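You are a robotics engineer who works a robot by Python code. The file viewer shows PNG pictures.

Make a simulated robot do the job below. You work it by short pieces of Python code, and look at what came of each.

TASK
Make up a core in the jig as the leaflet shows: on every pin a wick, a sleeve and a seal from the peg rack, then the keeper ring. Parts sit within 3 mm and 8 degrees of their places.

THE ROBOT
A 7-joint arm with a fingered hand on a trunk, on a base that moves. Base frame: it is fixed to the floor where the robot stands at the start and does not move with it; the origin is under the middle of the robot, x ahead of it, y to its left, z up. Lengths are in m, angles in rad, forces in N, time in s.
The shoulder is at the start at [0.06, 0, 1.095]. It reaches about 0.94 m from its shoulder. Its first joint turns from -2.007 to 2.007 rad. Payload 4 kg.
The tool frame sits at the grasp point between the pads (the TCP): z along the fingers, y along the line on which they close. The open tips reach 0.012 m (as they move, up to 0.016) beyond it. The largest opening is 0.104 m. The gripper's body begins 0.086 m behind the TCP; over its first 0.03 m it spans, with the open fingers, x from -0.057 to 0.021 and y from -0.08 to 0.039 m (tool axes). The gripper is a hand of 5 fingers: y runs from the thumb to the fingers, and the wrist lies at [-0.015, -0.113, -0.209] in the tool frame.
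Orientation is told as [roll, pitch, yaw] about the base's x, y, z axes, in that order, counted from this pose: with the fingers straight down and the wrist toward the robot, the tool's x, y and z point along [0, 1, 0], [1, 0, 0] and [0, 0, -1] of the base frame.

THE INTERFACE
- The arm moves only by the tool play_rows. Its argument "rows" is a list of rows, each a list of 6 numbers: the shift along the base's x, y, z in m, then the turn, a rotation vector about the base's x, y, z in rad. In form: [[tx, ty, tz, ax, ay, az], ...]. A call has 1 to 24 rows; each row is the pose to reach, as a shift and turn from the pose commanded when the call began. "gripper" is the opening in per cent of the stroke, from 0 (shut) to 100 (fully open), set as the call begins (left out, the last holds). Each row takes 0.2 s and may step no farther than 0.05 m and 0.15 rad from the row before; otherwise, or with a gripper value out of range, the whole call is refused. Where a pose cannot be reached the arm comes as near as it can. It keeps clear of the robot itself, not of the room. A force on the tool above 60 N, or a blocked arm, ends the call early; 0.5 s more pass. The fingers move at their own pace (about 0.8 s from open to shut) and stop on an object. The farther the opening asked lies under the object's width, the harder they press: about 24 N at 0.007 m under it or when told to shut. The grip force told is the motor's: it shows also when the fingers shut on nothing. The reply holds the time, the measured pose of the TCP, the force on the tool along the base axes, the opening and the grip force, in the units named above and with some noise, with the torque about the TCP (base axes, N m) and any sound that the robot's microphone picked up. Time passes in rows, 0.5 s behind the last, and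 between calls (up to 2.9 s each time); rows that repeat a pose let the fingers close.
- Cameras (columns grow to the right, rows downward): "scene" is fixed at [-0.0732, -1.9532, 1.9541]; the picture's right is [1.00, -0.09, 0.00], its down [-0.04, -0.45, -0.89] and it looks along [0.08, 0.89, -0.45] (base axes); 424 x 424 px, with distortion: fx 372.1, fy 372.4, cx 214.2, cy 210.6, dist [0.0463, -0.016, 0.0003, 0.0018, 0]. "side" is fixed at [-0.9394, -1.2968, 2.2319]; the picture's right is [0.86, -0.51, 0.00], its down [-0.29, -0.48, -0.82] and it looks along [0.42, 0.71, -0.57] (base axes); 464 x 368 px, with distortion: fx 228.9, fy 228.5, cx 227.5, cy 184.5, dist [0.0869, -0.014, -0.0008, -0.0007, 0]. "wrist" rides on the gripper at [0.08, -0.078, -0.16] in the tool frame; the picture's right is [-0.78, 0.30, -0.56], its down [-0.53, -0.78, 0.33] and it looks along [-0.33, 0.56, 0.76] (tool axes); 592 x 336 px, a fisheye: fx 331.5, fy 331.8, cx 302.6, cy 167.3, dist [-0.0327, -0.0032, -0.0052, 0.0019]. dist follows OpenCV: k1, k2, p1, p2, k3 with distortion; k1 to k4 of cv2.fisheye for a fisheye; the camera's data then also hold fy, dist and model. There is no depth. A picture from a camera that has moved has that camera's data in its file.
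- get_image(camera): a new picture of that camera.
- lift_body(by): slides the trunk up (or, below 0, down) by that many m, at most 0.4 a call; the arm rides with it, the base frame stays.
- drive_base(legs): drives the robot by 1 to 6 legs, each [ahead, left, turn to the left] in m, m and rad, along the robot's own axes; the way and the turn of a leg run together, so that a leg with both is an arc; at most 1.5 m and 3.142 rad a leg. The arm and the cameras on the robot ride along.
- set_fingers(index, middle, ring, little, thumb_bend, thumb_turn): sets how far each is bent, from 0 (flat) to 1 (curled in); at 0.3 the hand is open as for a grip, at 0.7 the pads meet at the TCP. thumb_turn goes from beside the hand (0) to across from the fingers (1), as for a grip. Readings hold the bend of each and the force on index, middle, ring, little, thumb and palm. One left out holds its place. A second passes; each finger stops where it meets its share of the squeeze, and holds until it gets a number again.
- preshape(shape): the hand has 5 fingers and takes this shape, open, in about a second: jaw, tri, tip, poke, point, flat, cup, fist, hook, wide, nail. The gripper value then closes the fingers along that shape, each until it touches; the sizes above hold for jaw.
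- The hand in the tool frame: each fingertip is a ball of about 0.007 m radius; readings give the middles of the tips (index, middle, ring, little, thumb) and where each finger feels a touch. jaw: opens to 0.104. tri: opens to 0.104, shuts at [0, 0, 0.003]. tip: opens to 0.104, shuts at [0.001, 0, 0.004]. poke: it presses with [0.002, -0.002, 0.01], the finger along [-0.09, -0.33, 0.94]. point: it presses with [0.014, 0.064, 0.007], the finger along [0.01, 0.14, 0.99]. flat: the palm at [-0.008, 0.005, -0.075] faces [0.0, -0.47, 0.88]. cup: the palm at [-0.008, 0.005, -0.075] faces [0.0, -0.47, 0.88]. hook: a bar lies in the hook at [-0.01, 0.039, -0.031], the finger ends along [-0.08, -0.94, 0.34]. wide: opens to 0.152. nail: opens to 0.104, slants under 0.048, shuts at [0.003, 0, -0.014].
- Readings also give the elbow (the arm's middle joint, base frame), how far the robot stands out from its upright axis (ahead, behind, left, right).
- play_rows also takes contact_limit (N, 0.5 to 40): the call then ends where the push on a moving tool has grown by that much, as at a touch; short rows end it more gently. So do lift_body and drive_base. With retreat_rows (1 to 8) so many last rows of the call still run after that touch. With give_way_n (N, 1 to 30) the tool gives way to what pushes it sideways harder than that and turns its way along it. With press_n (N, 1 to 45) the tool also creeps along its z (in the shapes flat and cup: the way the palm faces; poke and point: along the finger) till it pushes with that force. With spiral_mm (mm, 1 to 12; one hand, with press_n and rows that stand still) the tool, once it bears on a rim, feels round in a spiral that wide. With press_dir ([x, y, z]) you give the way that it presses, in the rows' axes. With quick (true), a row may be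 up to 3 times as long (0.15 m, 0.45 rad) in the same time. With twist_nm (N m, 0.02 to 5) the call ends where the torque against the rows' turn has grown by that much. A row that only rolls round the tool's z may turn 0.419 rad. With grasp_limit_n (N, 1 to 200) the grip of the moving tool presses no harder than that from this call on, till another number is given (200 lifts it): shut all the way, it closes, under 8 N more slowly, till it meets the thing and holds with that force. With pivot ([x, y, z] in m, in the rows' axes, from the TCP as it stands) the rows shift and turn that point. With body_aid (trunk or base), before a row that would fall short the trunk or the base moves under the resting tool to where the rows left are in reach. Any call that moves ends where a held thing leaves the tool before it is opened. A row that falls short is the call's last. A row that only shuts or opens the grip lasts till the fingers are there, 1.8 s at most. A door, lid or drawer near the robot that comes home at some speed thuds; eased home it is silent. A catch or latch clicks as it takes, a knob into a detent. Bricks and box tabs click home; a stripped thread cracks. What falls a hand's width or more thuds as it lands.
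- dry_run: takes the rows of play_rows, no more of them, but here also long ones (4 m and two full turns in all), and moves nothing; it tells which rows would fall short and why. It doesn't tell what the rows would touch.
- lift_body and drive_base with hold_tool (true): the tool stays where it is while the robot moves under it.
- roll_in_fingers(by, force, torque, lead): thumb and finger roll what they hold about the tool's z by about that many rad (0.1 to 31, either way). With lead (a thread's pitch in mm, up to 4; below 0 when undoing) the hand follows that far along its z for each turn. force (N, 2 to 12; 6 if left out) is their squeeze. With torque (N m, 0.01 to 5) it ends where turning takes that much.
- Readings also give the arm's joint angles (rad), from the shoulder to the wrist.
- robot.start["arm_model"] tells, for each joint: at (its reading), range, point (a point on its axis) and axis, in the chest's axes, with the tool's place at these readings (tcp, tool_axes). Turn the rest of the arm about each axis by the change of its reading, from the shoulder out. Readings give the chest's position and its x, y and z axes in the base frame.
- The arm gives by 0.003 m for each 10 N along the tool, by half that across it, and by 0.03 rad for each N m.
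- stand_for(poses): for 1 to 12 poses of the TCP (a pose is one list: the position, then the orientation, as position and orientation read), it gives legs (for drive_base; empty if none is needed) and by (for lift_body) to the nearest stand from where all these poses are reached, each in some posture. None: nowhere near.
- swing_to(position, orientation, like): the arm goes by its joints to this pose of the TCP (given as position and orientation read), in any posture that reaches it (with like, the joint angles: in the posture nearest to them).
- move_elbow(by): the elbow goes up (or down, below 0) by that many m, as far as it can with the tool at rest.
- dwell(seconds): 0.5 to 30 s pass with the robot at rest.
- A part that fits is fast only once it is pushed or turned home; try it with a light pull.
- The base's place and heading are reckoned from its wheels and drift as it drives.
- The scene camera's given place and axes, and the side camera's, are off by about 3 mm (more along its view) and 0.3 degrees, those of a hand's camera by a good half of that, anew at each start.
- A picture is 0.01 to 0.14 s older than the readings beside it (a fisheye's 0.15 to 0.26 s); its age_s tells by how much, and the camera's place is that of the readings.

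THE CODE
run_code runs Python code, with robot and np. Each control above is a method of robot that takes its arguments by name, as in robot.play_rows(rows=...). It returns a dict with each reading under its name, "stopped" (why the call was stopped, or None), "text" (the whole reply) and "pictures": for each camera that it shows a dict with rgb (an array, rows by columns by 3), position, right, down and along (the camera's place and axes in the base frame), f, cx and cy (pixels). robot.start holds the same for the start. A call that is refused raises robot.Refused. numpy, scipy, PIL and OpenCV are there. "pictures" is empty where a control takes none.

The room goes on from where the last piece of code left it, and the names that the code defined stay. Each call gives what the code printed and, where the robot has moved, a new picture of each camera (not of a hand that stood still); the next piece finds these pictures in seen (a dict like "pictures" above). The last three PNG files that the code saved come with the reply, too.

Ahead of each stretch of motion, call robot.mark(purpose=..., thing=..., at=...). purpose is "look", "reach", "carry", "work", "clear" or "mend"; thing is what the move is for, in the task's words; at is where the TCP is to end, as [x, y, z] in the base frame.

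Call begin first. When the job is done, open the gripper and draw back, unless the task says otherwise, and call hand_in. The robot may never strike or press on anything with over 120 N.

Request:
begin()

```text
The code runs in /workdir/runs/start0.
time_s: 0.0
position: [0.2754, -0.2727, 1.0076]
orientation: [0.0, 0.0, -0.001]
ft_force: [-0.2, 0.2, -0.8]
torque: [-0.01, 0.02, -0.01]
opening: 0.1036
finger_force: 0.0
shape: jaw
bend: [0.3, 0.3, 0.3, 0.3, 0.3, 0.97]
finger forces: [0.1, 0.1, 0.1, 0.0, 0.0, 0.0]
fingertips: [[0.0057, 0.0577, 0.0035], [-0.0114, 0.0587, 0.0035], [-0.0283, 0.0596, -0.0001], [-0.0432, 0.0571, -0.0191], [0.0001, -0.0588, 0.0022]]
joint angles: [0.826, 0.12, -0.431, 2.164, -2.222, -0.876, 1.276]
elbow: [0.0886, -0.027, 1.4413]
trunk travel left (down, up): [-0.675, 0.315]
robot x, y, heading: [0.0017, -0.0054, -0.003]
stands out: [0.351, 0.276, 0.276, 0.342]
chest position: [-0.0002, -0.0007, 1.0952]
chest axes: [[1.0, 0.0, -0.0004], [0.0, 1.0, 0.0001], [0.0004, -0.0001, 1.0]]
at 0 s; pictures: scene, wrist, side
```

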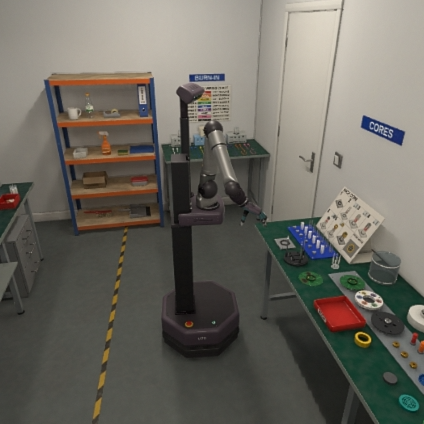

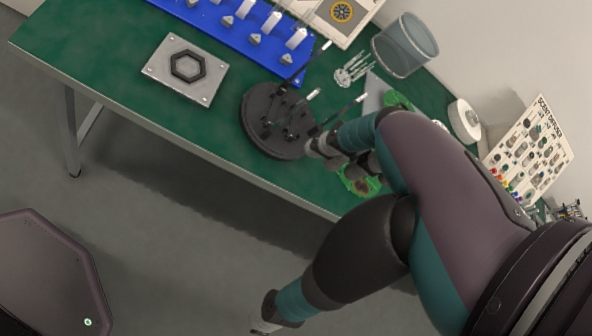

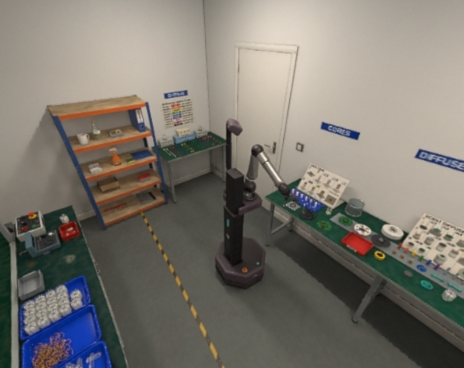

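```python
import numpy as np, cv2
from PIL import Image
s=robot.start
print(s.keys())
for k,v in s.items():
    if k not in('pictures','text'): print(k,v)
for c,p in s['pictures'].items():
    print(c,{k:(v if k!='rgb' else v.shape) for k,v in p.items()})
def up(rgb,box,f,name):
    x0,y0,x1,y1=box
    im=cv2.resize(rgb[y0:y1,x0:x1],None,fx=f,fy=f,interpolation=cv2.INTER_CUBIC)
    Image.fromarray(im).save(name)
up(s['pictures']['scene']['rgb'],(250,170,424,330),6,'a.png')
up(s['pictures']['wrist']['rgb'],(120,0,450,200),4,'b.png')
up(s['pictures']['side']['rgb'],(260,150,400,270),7,'c.png')
```

```text
dict_keys(['stopped', 'text', 'time_s', 'position', 'orientation', 'ft_force', 'torque', 'opening', 'finger_force', 'shape', 'bend', 'finger forces', 'fingertips', 'joint angles', 'elbow', 'trunk travel left (down, up)', 'robot x, y, heading', 'stands out', 'chest position', 'chest axes', 'pictures', 'arm_model'])
stopped None
time_s 0.0
position [0.2754, -0.2727, 1.0076]
orientation [0.0, 0.0, -0.001]
ft_force [-0.2, 0.2, -0.8]
torque [-0.01, 0.02, -0.01]
opening 0.1036
finger_force 0.0
shape jaw
bend [0.3, 0.3, 0.3, 0.3, 0.3, 0.97]
finger forces [0.1, 0.1, 0.1, 0.0, 0.0, 0.0]
fingertips [[0.0057, 0.0577, 0.0035], [-0.0114, 0.0587, 0.0035], [-0.0283, 0.0596, -0.0001], [-0.0432, 0.0571, -0.0191], [0.0001, -0.0588, 0.0022]]
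joint angles [0.826, 0.12, -0.431, 2.164, -2.222, -0.876, 1.276]
elbow [0.0886, -0.027, 1.4413]
trunk travel left (down, up) [-0.675, 0.315]
robot x, y, heading [0.0017, -0.0054, -0.003]
stands out [0.351, 0.276, 0.276, 0.342]
chest position [-0.0002, -0.0007, 1.0952]
chest axes [[1.0, 0.0, -0.0004], [0.0, 1.0, 0.0001], [0.0004, -0.0001, 1.0]]
arm_model {'at': [0.82537, 0.11956, -0.43162, 2.16456, -2.22198, -0.8765, 1.27618], 'range': [[-1.95477, 1.95477], [-0.31416, 2.70526], [-2.56563, 2.56563], [0.03491, 2.6529], [-2.86234, 2.86234], [-2.00713, 2.00713], [-3.00197, 3.00197]], 'point': [[0.0596, 0.0001, -0.0999], [0.0596, 0.0001, 0.0001], [0.068, -0.0091, 0.1044], [0.0878, -0.0306, 0.3476], [0.111, -0.1129, 0.2754], [0.1603, -0.2879, 0.1218], [0.2024, -0.2879, 0.0659]], 'axis': [[0.0004, -0.0001, -1.0], [0.7348, 0.6782, 0.0002], [0.0806, -0.0876, 0.9929], [0.9492, 0.3108, -0.0496], [0.2071, -0.7354, -0.6452], [-0.7638, 0.2906, -0.5763], [0.6023, 0.0, -0.7983]], 'slides': [False, False, False, False, False, False, False], 'tcp': [0.2739, -0.2729, -0.0873], 'tool_axes': [[0.0001, 1.0, 0.0001], [1.0, -0.0001, 0.0006], [0.0006, 0.0001, -1.0]]}
scene {'position': array([-0.0732, -1.9532,  1.9541]), 'right': array([ 0.9957, -0.0926,  0.    ]), 'down': array([-0.042 , -0.4515, -0.8913]), 'along': array([ 0.0826,  0.8875, -0.4534]), 'f': 372.1, 'cx': 214.2, 'cy': 210.6, 'fy': 372.4, 'dist': array([ 0.0463, -0.016 ,  0.0003,  0.0018,  0.    ]), 'model': 'radial', 'age_s': 0.104, 'rgb': (424, 424, 3)}
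wrist {'position': array([ 0.1975, -0.1944,  1.1677]), 'right': array([ 0.2955, -0.7761,  0.557 ]), 'down': array([-0.7761, -0.535 , -0.3337]), 'along': array([ 0.5571, -0.3337, -0.7605]), 'f': 331.5, 'cx': 302.6, 'cy': 167.3, 'fy': 331.8, 'dist': array([-0.0327, -0.0032, -0.0052,  0.0019]), 'model': 'fisheye', 'age_s': 0.209, 'rgb': (336, 592, 3)}
side {'position': array([-0.9394, -1.2968,  2.2319]), 'right': array([ 0.8573, -0.5149,  0.    ]), 'down': array([-0.2913, -0.485 , -0.8246]), 'along': array([ 0.4246,  0.7069, -0.5657]), 'f': 228.9, 'cx': 227.5, 'cy': 184.5, 'fy': 228.5, 'dist': array([ 0.0869, -0.014 , -0.0008, -0.0007,  0.    ]), 'model': 'radial', 'age_s': 0.065, 'rgb': (368, 464, 3)}
at 0 s; pictures: a.png, b.png, c.png
```

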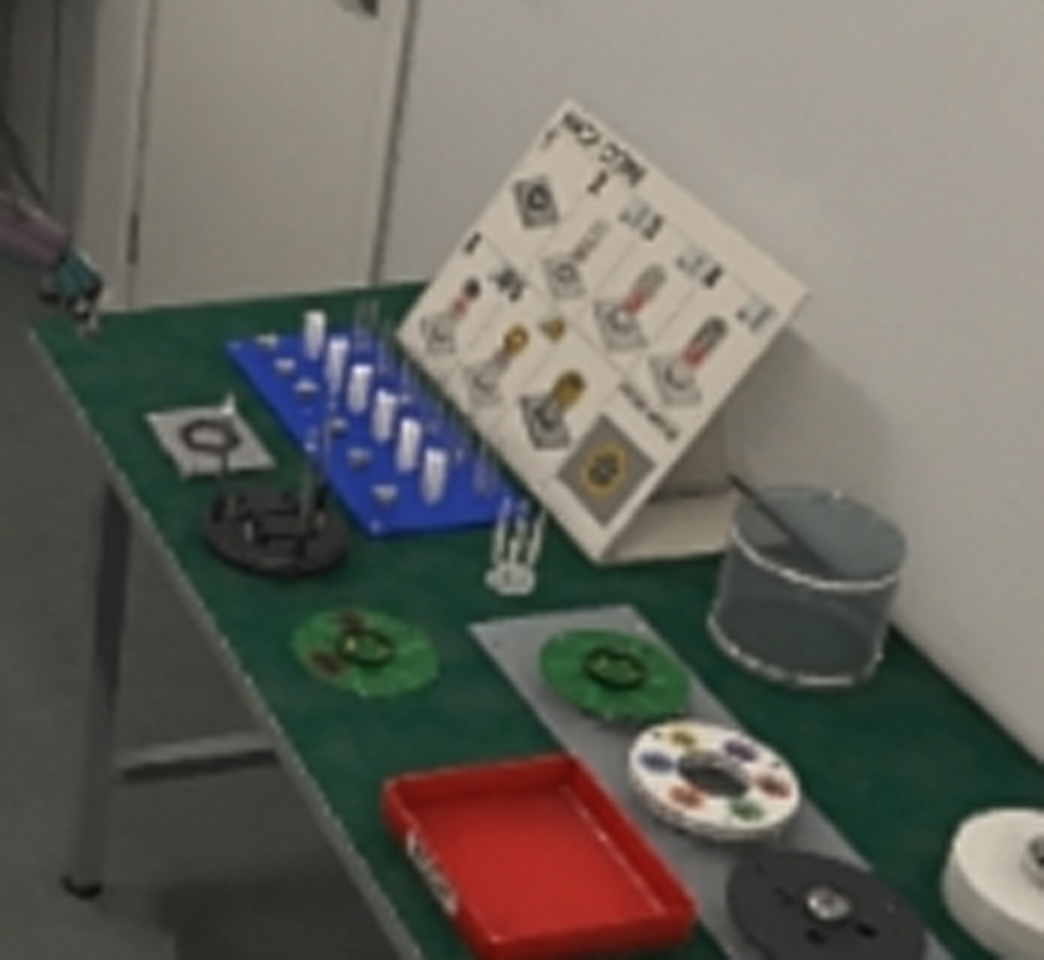

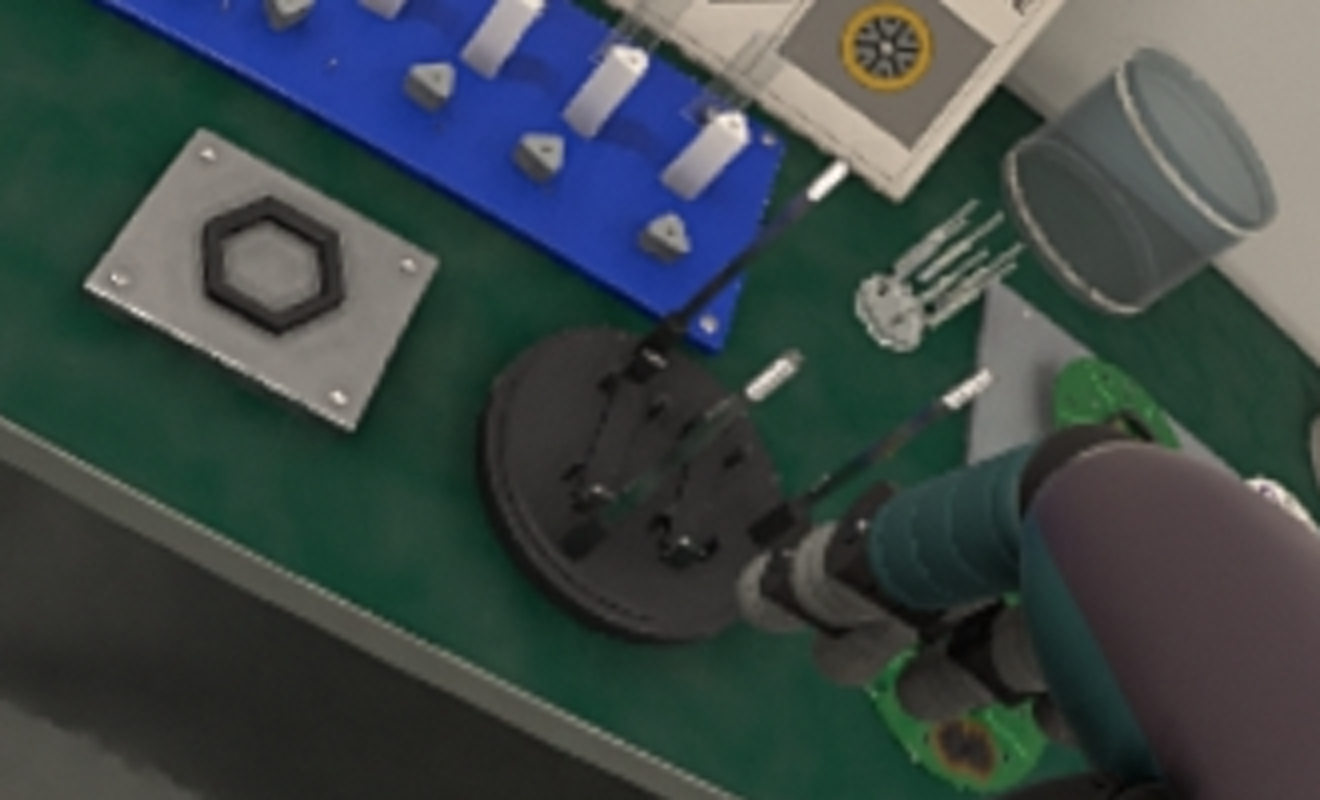

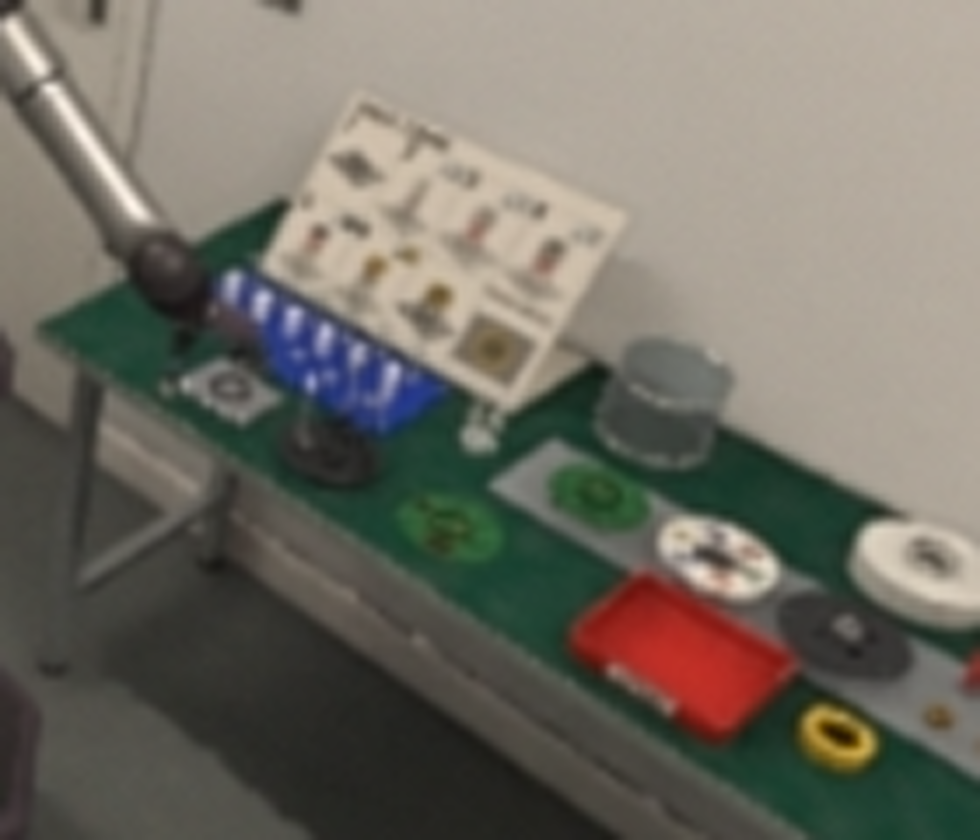

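```python
from scipy.spatial.transform import Rotation as Rot
def avg(cam,n=8):
    ps=[]
    for i in range(n):
        r=robot.get_image(camera=cam)
        p=r['pictures'][cam] if 'pictures' in r else r
        ps.append(p)
    q=dict(ps[-1]); q['rgb']=np.mean([p['rgb'].astype(float) for p in ps],0).round().astype(np.uint8)
    for k in('position','right','down','along'): q[k]=np.mean([p[k] for p in ps],0)
    return q
def Kof(p): return np.array([[p['f'],0,p['cx']],[0,p['fy'],p['cy']],[0,0,1.]])
def Rof(p):
    R=np.array([p['right'],p['down'],p['along']]); u,s_,vt=np.linalg.svd(R); return u@vt
def ray(p,uv):
    uv=np.array(uv,float).reshape(-1,1,2)
    if p['model']=='fisheye': n=cv2.fisheye.undistortPoints(uv,Kof(p),np.array(p['dist'],float))
    else: n=cv2.undistortPoints(uv,Kof(p),np.array(p['dist'],float))
    n=n.reshape(-1,2); d=np.c_[n,np.ones(len(n))]@Rof(p)
    return d/np.linalg.norm(d,axis=1)[:,None]
def proj(p,X):
    X=np.array(X,float).reshape(-1,3); c=(X-p['position'])@Rof(p).T
    if p['model']=='fisheye':
        r=np.hypot(c[:,0],c[:,1])+1e-12; th=np.arctan2(r,c[:,2]); k=p['dist']
        td=th*(1+k[0]*th**2+k[1]*th**4+k[2]*th**6+k[3]*th**8)
        return np.c_[p['f']*td*c[:,0]/r+p['cx'],p['fy']*td*c[:,1]/r+p['cy']]
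    return cv2.projectPoints(c.reshape(-1,1,3),np.zeros(3),np.zeros(3),Kof(p),np.array(p['dist'],float))[0].reshape(-1,2)
def onz(p,uv,z):
    d=ray(p,uv); t=(z-p['position'][2])/d[:,2]; return p['position']+d*t[:,None]
def tri(obs):
    A=np.zeros((3,3));b=np.zeros(3)
    for p,uv in obs:
        d=ray(p,uv)[0]; M=np.eye(3)-np.outer(d,d); w=1/ (1 if p['model']=='fisheye' else 9); A+=w*M;b+=w*M@p['position']
    X=np.linalg.solve(A,b)
    return X,[np.round(proj(p,X)[0]-np.array(uv),1) for p,uv in obs]
np.set_printoptions(precision=4,suppress=True,linewidth=160)
S0=avg('scene',12); W0=avg('wrist',8); D0=avg('side',12)
def crop(p,box,f,name,gam=1.0,pts=None,step=10):
    x0,y0,x1,y1=box
    rgb=p['rgb'] if isinstance(p,dict) else p
    im=cv2.resize(rgb[y0:y1,x0:x1],None,fx=f,fy=f,interpolation=cv2.INTER_CUBIC)
    if gam!=1: im=(255*(im/255.)**gam).astype(np.uint8)
    im=np.ascontiguousarray(im)
    for x in range((x0+step-1)//step*step,x1,step):
        X=int((x-x0+.5)*f); cv2.line(im,(X,0),(X,8),(255,255,0),1)
        if x%(2*step)==0: cv2.putText(im,str(x),(X-12,20),0,.4,(255,255,0),1)
    for y in range((y0+step-1)//step*step,y1,step):
        Y=int((y-y0+.5)*f); cv2.line(im,(0,Y),(8,Y),(255,255,0),1)
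        if y%(2*step)==0: cv2.putText(im,str(y),(10,Y+4),0,.4,(255,255,0),1)
    if pts is not None:
        for u,v in np.array(pts).reshape(-1,2):
            cv2.circle(im,(int(round((u-x0+.5)*f-.5)),int(round((v-y0+.5)*f-.5))),2,(255,0,0),-1)
    if name: Image.fromarray(im).save(name)
    return im
crop(S0,(305,180,395,270),12,'a.png')
crop(S0,(250,200,424,424),5,'b.png')
# triangulate
def A(u,v): return (250+(u+.5)/6-.5,170+(v+.5)/6-.5)
def B(u,v): return (120+(u+.5)/4-.5,(v+.5)/4-.5)
for n,a,b in [('jig c',(210,435),(272,262)),('rack corner',(368,532),(720,352)),('carrier',(511,578),(888,312)),('leaf corner',(600,560),(900,200)),('seal6',(385,492),(665,232)),('wick6 top',(435,455),(732,128)),('jig corner',(275,467),(437,262)),('jig corner',(145,412),(85,288)),('jig corner',(185,476),(353,428))]:
    print(n,tri([(S0,A(*a)),(W0,B(*b))]))
```

```text
jig c (array([ 0.5058, -0.1339,  0.7935]), [array([-0.8,  0.7]), array([ 0.2, -0.4])])
rack corner (array([ 0.6098, -0.3024,  0.7898]), [array([-0.5,  0.5]), array([ 0.1, -0.2])])
carrier (array([ 0.7173, -0.3732,  0.7832]), [array([-0.4,  0.4]), array([ 0.1, -0.1])])
leaf corner (array([ 0.8046, -0.3566,  0.7843]), [array([-0.4,  0.6]), array([ 0.1, -0.2])])
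seal6 (array([ 0.6409, -0.2536,  0.7986]), [array([-0.5,  0.6]), array([ 0.1, -0.3])])
wick6 top (array([ 0.6857, -0.249 ,  0.8331]), [array([-0.5,  0.7]), array([ 0.1, -0.3])])
jig corner (array([ 0.5585, -0.1832,  0.7866]), [array([-0.5,  0.5]), array([ 0.1, -0.3])])
jig corner (array([ 0.4505, -0.0879,  0.7942]), [array([-1.1,  0.8]), array([ 0.3, -0.6])])
jig corner (array([ 0.4681, -0.1943,  0.7899]), [array([-0.4,  0.3]), array([ 0.1, -0.2])])
at 0 s; pictures: a.png, b.png
```

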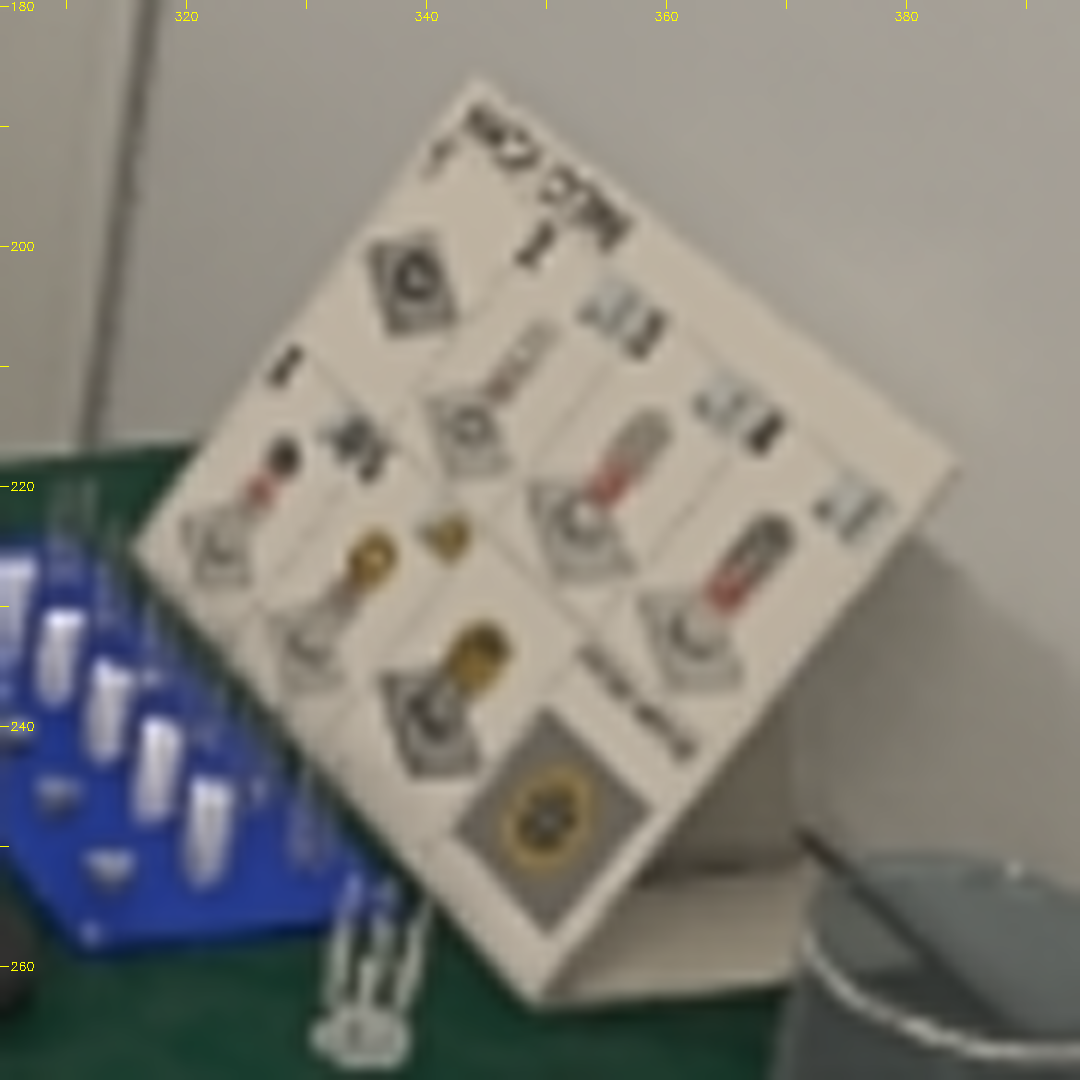

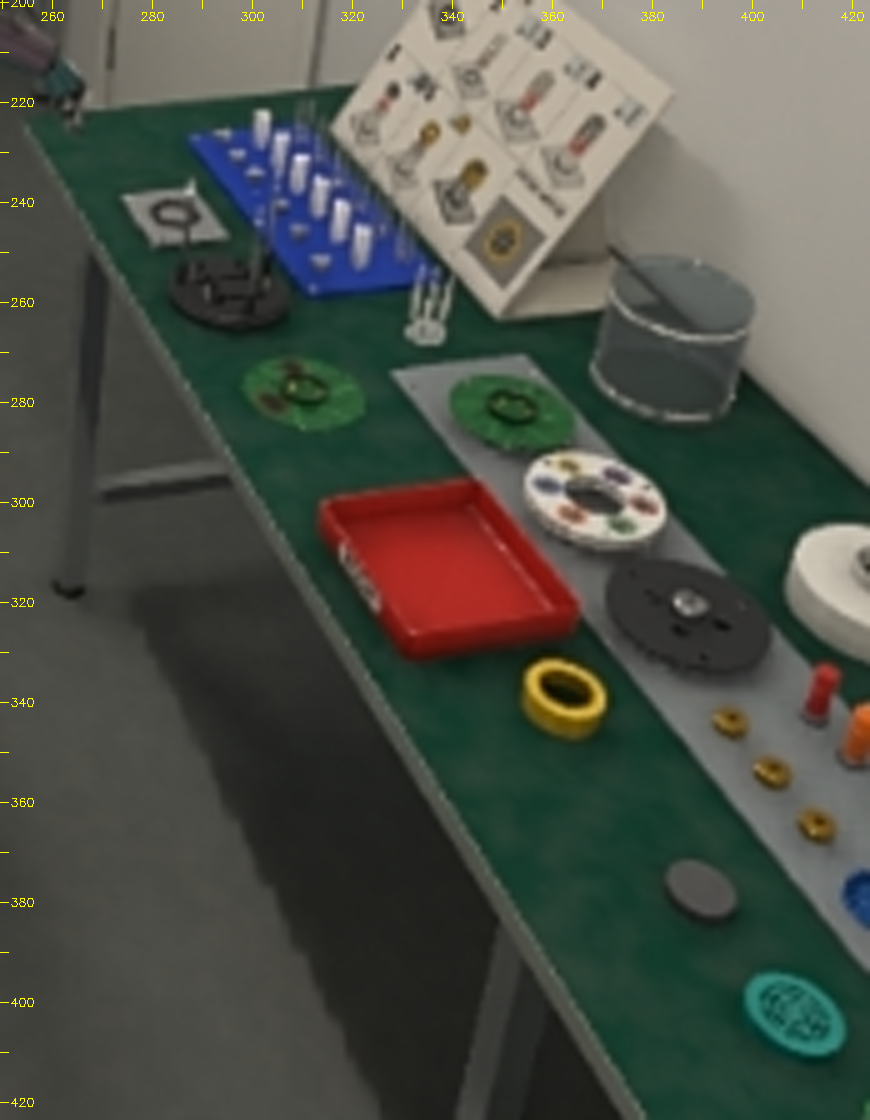

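```python
def C(u,v): return (260+(u+.5)/7-.5,150+(v+.5)/7-.5)
LC=[]
for a,c in [((344,186),(358,92)),((384.5,218),(630,215)),((349.5,263.5),(510,412)),((315.5,225),(255,268))]:
    X,e=tri([(S0,a),(D0,C(*c))]);print(X,e);LC.append(X)
print('ring',tri([(S0,(362,337)),(D0,C(838,730))]), onz(S0,(362,337),0.795))
print('rack',onz(S0,[(287,226.5),(311.5,259),(335,257)],0.787))
print('table edge',onz(S0,[(254,223),(300,300),(378,422),(315,217)],0.78))
print('seals',onz(S0,[(294,226),(297,230),(300.5,234),(305.5,240.5),(309.5,245.5),(313.7,251.5)],0.8))
print('black pins', tri([(S0,(288,236.5)),(W0,B(795,358))]))
ps=[robot.get_image(camera='wrist') for i in range(5)]
print(ps[0].keys())
for r in ps: 
    p=r['pictures']['wrist']; print(p['position'],p['along'],r.get('position'),r.get('orientation'),r.get('time_s'))
```

```text
[0.9193 0.0903 1.0406] [array([-0.1,  0.3]), array([ 0.1, -0.2])]
[ 0.9596 -0.3298  1.0399] [array([-0.1,  0.1]), array([ 0. , -0.1])]
[ 0.8133 -0.3435  0.7735] [array([-0.1,  0.3]), array([ 0. , -0.2])]
[0.7733 0.0898 0.771 ] [array([-0.3,  0.5]), array([ 0.1, -0.3])]
ring (array([ 0.6303, -0.8798,  0.8022]), [array([ 0.1, -0.3]), array([-0. ,  0.2])]) [[ 0.6335 -0.8745  0.795 ]]
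rack [[ 0.58    0.0662  0.787 ]
 [ 0.6166 -0.3011  0.787 ]
 [ 0.7514 -0.2933  0.787 ]]
table edge [[ 0.3826  0.1433  0.78  ]
 [ 0.4567 -0.6162  0.78  ]
 [ 0.5303 -1.215   0.78  ]
 [ 0.8044  0.1883  0.78  ]]
seals [[ 0.6182  0.046   0.8   ]
 [ 0.6224 -0.005   0.8   ]
 [ 0.6293 -0.0544  0.8   ]
 [ 0.6361 -0.1303  0.8   ]
 [ 0.6418 -0.1857  0.8   ]
 [ 0.6451 -0.2487  0.8   ]]
black pins (array([ 0.4772, -0.2839,  0.9269]), [array([-0.1,  0.1]), array([ 0. , -0.1])])
dict_keys(['stopped', 'text', 'taken', 'pictures'])
[ 0.1975 -0.1944  1.1677] [ 0.5571 -0.3337 -0.7605] None None None
[ 0.1975 -0.1944  1.1677] [ 0.5571 -0.3337 -0.7605] None None None
[ 0.1975 -0.1944  1.1677] [ 0.5571 -0.3337 -0.7605] None None None
[ 0.1975 -0.1944  1.1677] [ 0.5571 -0.3337 -0.7605] None None None
[ 0.1975 -0.1944  1.1677] [ 0.5571 -0.3337 -0.7605] None None None
at 0 s; pictures: none, as the robot has not moved
```

```python
R0=np.array([[0,1,0],[1,0,0],[0,0,-1.]]).T
def Rrpy(o): return Rot.from_euler('xyz',o).as_matrix()@R0
def rpy(R): return Rot.from_matrix(R@R0.T).as_euler('xyz')
Rs=Rrpy(s['orientation']); Ps=np.array(s['position'])
camT=Rs.T@(W0['position']-Ps); camR=Rof(W0)@Rs
print(camT,camR)
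def campose(P,R):
    Rc=camR@R.T
    q={k:W0[k] for k in('f','fy','cx','cy','dist','model')}
    q.update(position=np.array(P)+R@camT,right=Rc[0],down=Rc[1],along=Rc[2]); return q
# hand mask (jaw open)
hm=np.zeros((336,592),np.uint8)
cv2.fillPoly(hm,[np.array([(300,145),(335,118),(385,103),(420,110),(480,155),(540,222),(592,218),(592,336),(245,336),(265,290),(305,265),(335,220),(375,195),(340,182)])],1)
hd=cv2.distanceTransform(1-hm,cv2.DIST_L2,3)
LC=np.array(LC)
g=np.array([LC[0]*(1-a)*(1-b)+LC[1]*a*(1-b)+LC[2]*a*b+LC[3]*(1-a)*b for a in np.linspace(0.03,.97,5) for b in np.linspace(0.03,.97,4)])
ex=np.array([[0.618,0.046,0.8],[0.645,-0.25,0.8],[0.717,-0.373,0.8],[0.63,-0.1,0.8]])
def marg(q,X):
    uv=proj(q,X); m=np.minimum.reduce([uv[:,0],591-uv[:,0],uv[:,1],335-uv[:,1]])
    h=hd[np.clip(uv[:,1],0,335).astype(int),np.clip(uv[:,0],0,591).astype(int)]
    return np.minimum(m,h-3)
res=[]
for x in (0.5,0.55,0.6,0.65):
 for y in (-0.35,-0.3,-0.25,-0.2,-0.15):
  for z in (1.0,1.05):
   for yaw in (-0.3,0,0.3,0.6):
    for pit in (0,-0.2,-0.4,-0.6,-0.8):
     for rol in (-0.3,0,0.3):
      q=campose([x,y,z],Rrpy([rol,pit,yaw]))
      m=marg(q,g); m2=marg(q,ex)
      if m.min()>0: res.append((np.linalg.norm(q['position']-LC.mean(0)),(m2>0).sum(),m.min(),x,y,z,rol,pit,yaw))
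res.sort()
for r in res[:25]: print(np.round(r,2))
print()
for r in [r for r in res if r[1]>=3][:25]: print(np.round(r,2))
```

```text
[ 0.0782 -0.078  -0.1601] [[-0.7758  0.2963 -0.557 ]
 [-0.5358 -0.7756  0.3337]
 [-0.3331  0.5574  0.7605]]
[ 0.44  0.    3.97  0.65 -0.25  1.05  0.3  -0.4  -0.3 ]
[ 0.45  1.    0.69  0.65 -0.3   1.    0.3  -0.6   0.  ]
[ 0.46  1.    3.85  0.65 -0.3   1.   -0.3  -0.8   0.6 ]
[ 0.46  1.    1.33  0.6  -0.25  1.    0.3  -0.6  -0.3 ]
[ 0.47  2.    1.63  0.65 -0.35  1.    0.3  -0.6   0.  ]
[ 0.48  0.    0.88  0.6  -0.2   1.05  0.   -0.8   0.  ]
[ 0.48  2.    9.34  0.6  -0.25  1.05  0.3  -0.4  -0.3 ]
[ 0.48  0.    4.65  0.6  -0.25  1.05  0.3  -0.6  -0.3 ]
[ 0.49  3.    2.32  0.6  -0.3   1.05  0.3  -0.4  -0.3 ]
[ 0.49  1.    4.96  0.65 -0.35  1.05  0.3  -0.6   0.  ]
[ 0.5   2.    3.85  0.6  -0.3   1.   -0.3  -0.8   0.6 ]
[ 0.5   3.    1.65  0.55 -0.2   1.    0.3  -0.6  -0.3 ]
[ 0.51  2.    2.21  0.55 -0.25  1.    0.3  -0.6  -0.3 ]
[ 0.51  1.    3.43  0.55 -0.2   1.    0.3  -0.8  -0.3 ]
[ 0.51  1.    2.06  0.55 -0.2   1.   -0.3  -0.8   0.3 ]
[ 0.51  3.    2.38  0.6  -0.35  1.    0.3  -0.6   0.  ]
[ 0.52  2.    5.25  0.6  -0.35  1.    0.3  -0.8   0.  ]
[ 0.52  2.    6.54  0.6  -0.3   1.05 -0.3  -0.8   0.6 ]
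[ 0.52  1.    9.85  0.6  -0.3   1.05  0.   -0.8   0.3 ]
[ 0.52  1.    4.8   0.6  -0.3   1.05  0.3  -0.8   0.  ]
[ 0.52  3.    3.85  0.6  -0.35  1.    0.   -0.8   0.3 ]
[ 0.52  1.    3.43  0.6  -0.3   1.05  0.3  -0.6   0.  ]
[ 0.52  3.    0.69  0.6  -0.35  1.   -0.3  -0.8   0.6 ]
[ 0.52  3.    6.15  0.55 -0.2   1.05  0.3  -0.4  -0.3 ]
[ 0.52  4.    1.84  0.55 -0.25  1.05  0.3  -0.4  -0.3 ]

[ 0.49  3.    2.32  0.6  -0.3   1.05  0.3  -0.4  -0.3 ]
[ 0.5   3.    1.65  0.55 -0.2   1.    0.3  -0.6  -0.3 ]
[ 0.51  3.    2.38  0.6  -0.35  1.    0.3  -0.6   0.  ]
[ 0.52  3.    3.85  0.6  -0.35  1.    0.   -0.8   0.3 ]
[ 0.52  3.    0.69  0.6  -0.35  1.   -0.3  -0.8   0.6 ]
[ 0.52  3.    6.15  0.55 -0.2   1.05  0.3  -0.4  -0.3 ]
[ 0.52  4.    1.84  0.55 -0.25  1.05  0.3  -0.4  -0.3 ]
[ 0.53  3.    7.95  0.55 -0.2   1.05  0.3  -0.6  -0.3 ]
[ 0.53  3.   22.81  0.6  -0.35  1.05  0.3  -0.6   0.  ]
[ 0.53  3.    0.69  0.55 -0.25  1.   -0.3  -0.8   0.6 ]
[ 0.55  3.    2.48  0.55 -0.3   1.   -0.3  -0.8   0.6 ]
[ 0.55  3.    7.1   0.5  -0.2   1.    0.3  -0.6  -0.3 ]
[ 0.55  3.    1.2   0.5  -0.25  1.    0.3  -0.6  -0.3 ]
[ 0.55  3.   20.28  0.5  -0.2   1.    0.3  -0.8  -0.3 ]
[ 0.56  3.    3.36  0.55 -0.35  1.    0.3  -0.6   0.  ]
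[ 0.56  3.    2.06  0.6  -0.35  1.05  0.   -0.8   0.6 ]
[ 0.56  3.    3.52  0.5  -0.25  1.    0.   -0.8   0.  ]
[ 0.56  3.    0.69  0.5  -0.2   1.   -0.3  -0.8   0.3 ]
[ 0.56  3.   23.26  0.55 -0.35  1.    0.3  -0.8   0.  ]
[ 0.56  3.    8.5   0.55 -0.3   1.05  0.3  -0.6   0.  ]
[ 0.56  3.    3.85  0.55 -0.35  1.    0.   -0.8   0.3 ]
[ 0.56  3.    0.69  0.55 -0.35  1.   -0.3  -0.8   0.6 ]
[ 0.57  3.    5.6   0.5  -0.2   1.05  0.3  -0.6  -0.3 ]
[ 0.57  3.    0.66  0.5  -0.2   1.05  0.   -0.6   0.  ]
[ 0.57  4.   28.09  0.5  -0.25  1.05  0.3  -0.6  -0.3 ]
at 0 s; pictures: none, as the robot has not moved
```

```python
from scipy.spatial.transform import Slerp
from scipy.interpolate import PchipInterpolator
cmd={'P':Ps.copy(),'R':Rrpy([0,0,0])}
last={'r':s}
def brief(r):
    keys=['stopped','time_s','position','orientation','ft_force','torque','opening','finger_force','finger forces']
    print({k:r.get(k) for k in keys})
    for k in r:
        if k not in s and k!='pictures': print('  ',k,r[k])
def mkpath(wps,v=0.035,w=0.11,n=None,blend=0.03):
    # wps: list of (P,R or None); rounded corners, eased ends
    Pn=[cmd['P']];Rn=[cmd['R']]
    for P,R in wps:
        Pn.append(np.array(P,float)); Rn.append(Rn[-1] if R is None else R)
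    seg=[max(np.linalg.norm(Pn[i+1]-Pn[i])/v,Rot.from_matrix(Rn[i+1]@Rn[i].T).magnitude()/w,1e-3) for i in range(len(wps))]
    T=np.r_[0,np.cumsum(seg)]
    if n is None: n=max(1,int(np.ceil(T[-1]+ (1.0 if T[-1]>1.5 else 0))))
    u=np.arange(1,n+1)/n
    if n>=4:
        a=min(0.25,1.0/n); vm=1/(1-a)
        u=np.where(u<a,vm*u**2/(2*a),np.where(u>1-a,1-vm*(1-u)**2/(2*a),vm*(u-a/2)))
    t=np.clip(u*T[-1],0,T[-1])
    Pn=np.array(Pn); sl=Slerp(T,Rot.from_matrix(np.array(Rn)))
    return [(np.array([np.interp(x,T,Pn[:,k]) for k in range(3)]),sl(x).as_matrix()) for x in t]
def torows(poses):
    return [[float(x) for x in np.r_[P-cmd['P'],Rot.from_matrix(R@cmd['R'].T).as_rotvec()]] for P,R in poses]
def play(poses,quiet=False,**kw):
    r=None
    for i in range(0,len(poses),24):
        ch=poses[i:i+24]
        r=robot.play_rows(rows=torows(ch),**kw); last['r']=r
        if r['stopped'] or 'press_n' in kw or 'give_way_n' in kw:
            cmd['P']=np.array(r['position']); cmd['R']=ch[-1][1] if Rot.from_matrix(ch[-1][1]@Rrpy(r['orientation']).T).magnitude()<0.04 else Rrpy(r['orientation'])
            if r['stopped']: break
        else: cmd['P'],cmd['R']=ch[-1][0].copy(),ch[-1][1].copy()
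    if not quiet: brief(r)
    return r
def go(wps,v=0.035,w=0.11,n=None,hold=0,**kw):
    ps=mkpath(wps,v,w,n); ps+= [ps[-1]]*hold
    return play(ps,**kw)
def dry(wps):
    r=robot.dry_run(rows=torows([(np.array(P,float),R) for P,R in wps])); print(r['text'])
tgt=([0.55,-0.26,1.04],Rrpy([0.3,-0.48,-0.25]))
dry([tgt])
robot.mark(purpose='look',thing='leaflet and peg rack',at=tgt[0])
r=go([tgt])
print(r['text'])
W1=avg('wrist',6)
crop(W1,(0,0,592,336),2.5,'a.png',step=20)
```

```text
every row is in reach
fingertips at the last pose, as now bent (base frame): [[0.601, -0.267, 1.066], [0.6, -0.283, 1.061], [0.597, -0.3, 1.06], [0.584, -0.317, 1.071], [0.499, -0.247, 1.011]]
{'stopped': None, 'time_s': 3.1, 'position': [0.5485, -0.2599, 1.0382], 'orientation': [0.302, -0.48, -0.252], 'ft_force': [0.0, -0.3, 0.2], 'torque': [0.01, 0.01, -0.04], 'opening': 0.1037, 'finger_force': 0.1, 'finger forces': [0.0, 0.0, 0.0, 0.0, 0.1, 0.0]}
   joints allow a turn about the tool's z of [3.665, -5.236]
time_s: 3.1
position: [0.5485, -0.2599, 1.0382]
orientation: [0.302, -0.48, -0.252]
ft_force: [0.0, -0.3, 0.2]
torque: [0.01, 0.01, -0.04]
opening: 0.1037
finger_force: 0.1
shape: jaw
bend: [0.3, 0.3, 0.3, 0.3, 0.3, 0.97]
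finger forces: [0.0, 0.0, 0.0, 0.0, 0.1, 0.0]
fingertips: [[0.0057, 0.0577, 0.0035], [-0.0114, 0.0587, 0.0035], [-0.0283, 0.0596, -0.0001], [-0.0432, 0.0571, -0.0191], [0.0001, -0.0588, 0.0022]]
joint angles: [0.661, 0.468, -0.157, 1.895, -1.288, -0.806, 1.15]
elbow: [0.1862, -0.0979, 1.4069]
joints allow a turn about the tool's z of: [3.665, -5.236]
trunk travel left (down, up): [-0.675, 0.315]
robot x, y, heading: [0.0017, -0.0054, -0.003]
stands out: [0.611, 0.276, 0.276, 0.346]
chest position: [0.0002, -0.0004, 1.0936]
chest axes: [[1.0, 0.0, -0.0011], [0.0, 1.0, 0.0003], [0.0011, -0.0003, 1.0]]
at 3 s; pictures: scene, wrist, side, a.png
```

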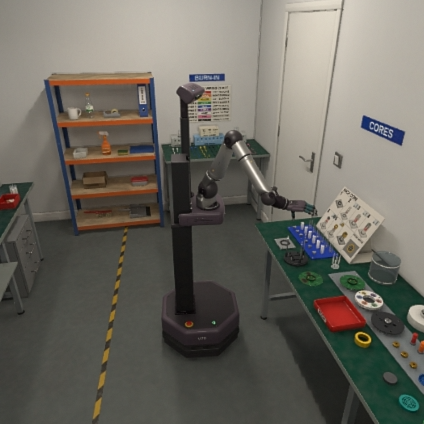

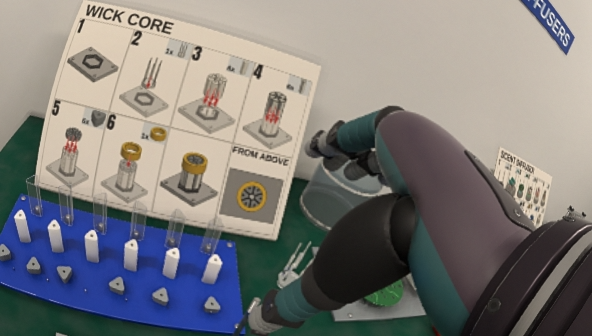

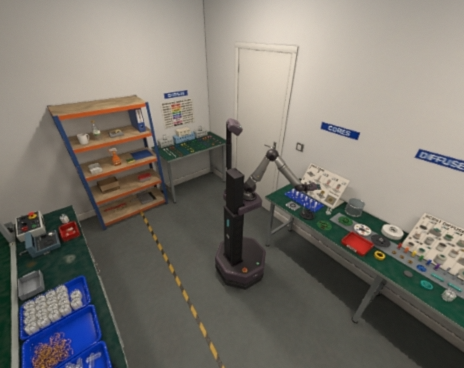

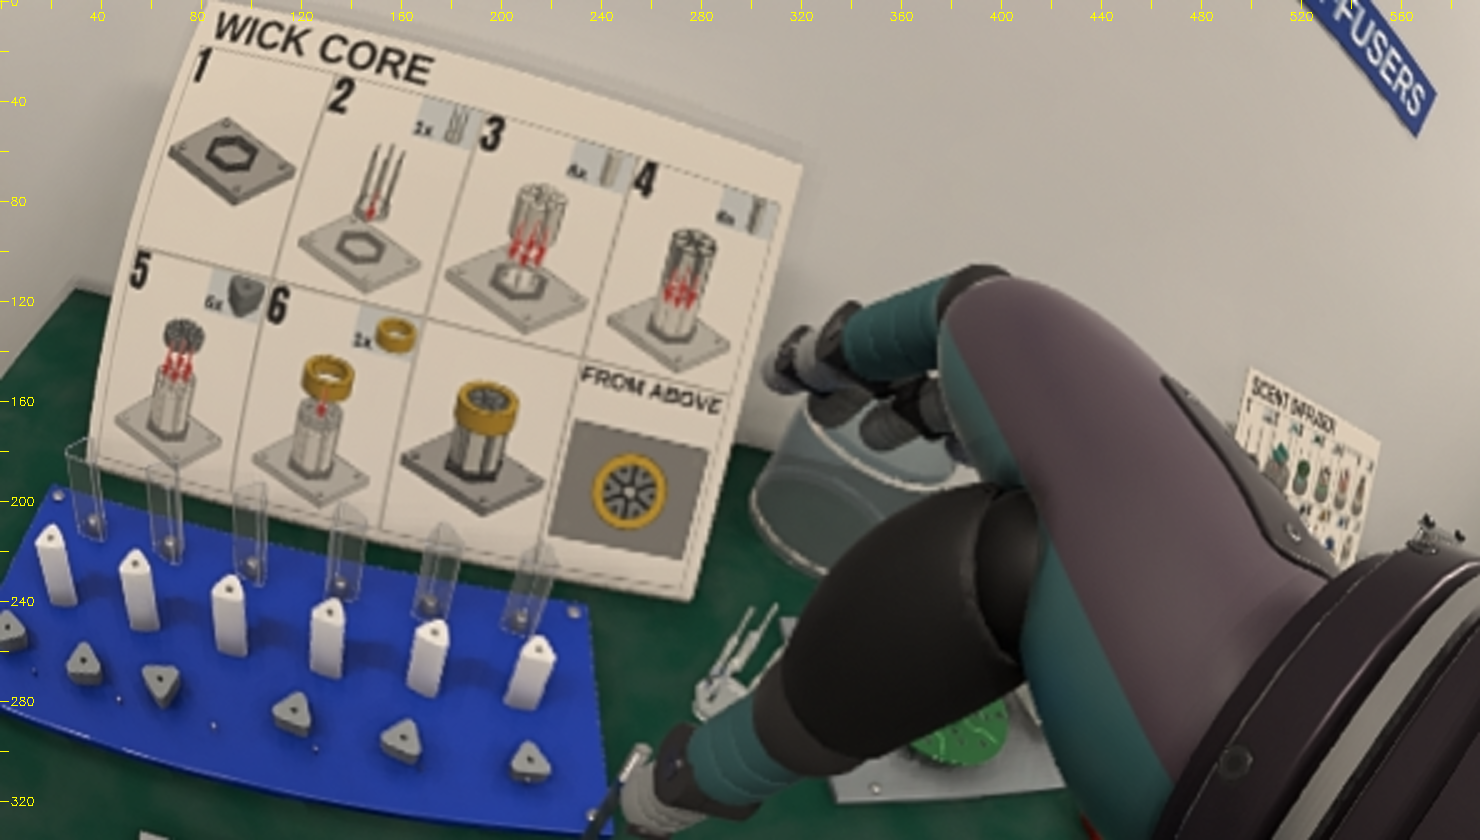

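```python
def view(p,O,ex,ey,w,h,ppm,name=None,gam=1.0):
    # resample plane O + a*ex + b*ey
    a,b=np.meshgrid(np.arange(int(w*ppm))/ppm,np.arange(int(h*ppm))/ppm)
    X=np.array(O)+a[...,None]*np.array(ex)+b[...,None]*np.array(ey)
    uv=proj(p,X.reshape(-1,3)).reshape(a.shape+(2,)).astype(np.float32)
    im=cv2.remap(p['rgb'],uv[...,0],uv[...,1],cv2.INTER_CUBIC)
    if gam!=1: im=(255*(im/255.)**gam).astype(np.uint8)
    if name: Image.fromarray(im).save(name)
    return im
ex_=LC[1]-LC[0]; ey_=LC[3]-LC[0]
view(W1,LC[0],ex_/np.linalg.norm(ex_),ey_/np.linalg.norm(ey_),0.45,0.32,3400,'a.png')
crop(W1,(0,165,130,300),9,'b.png')
crop(W1,(105,190,325,336),6,'c.png')
```

```text
at 3 s; pictures: a.png, b.png, c.png
```

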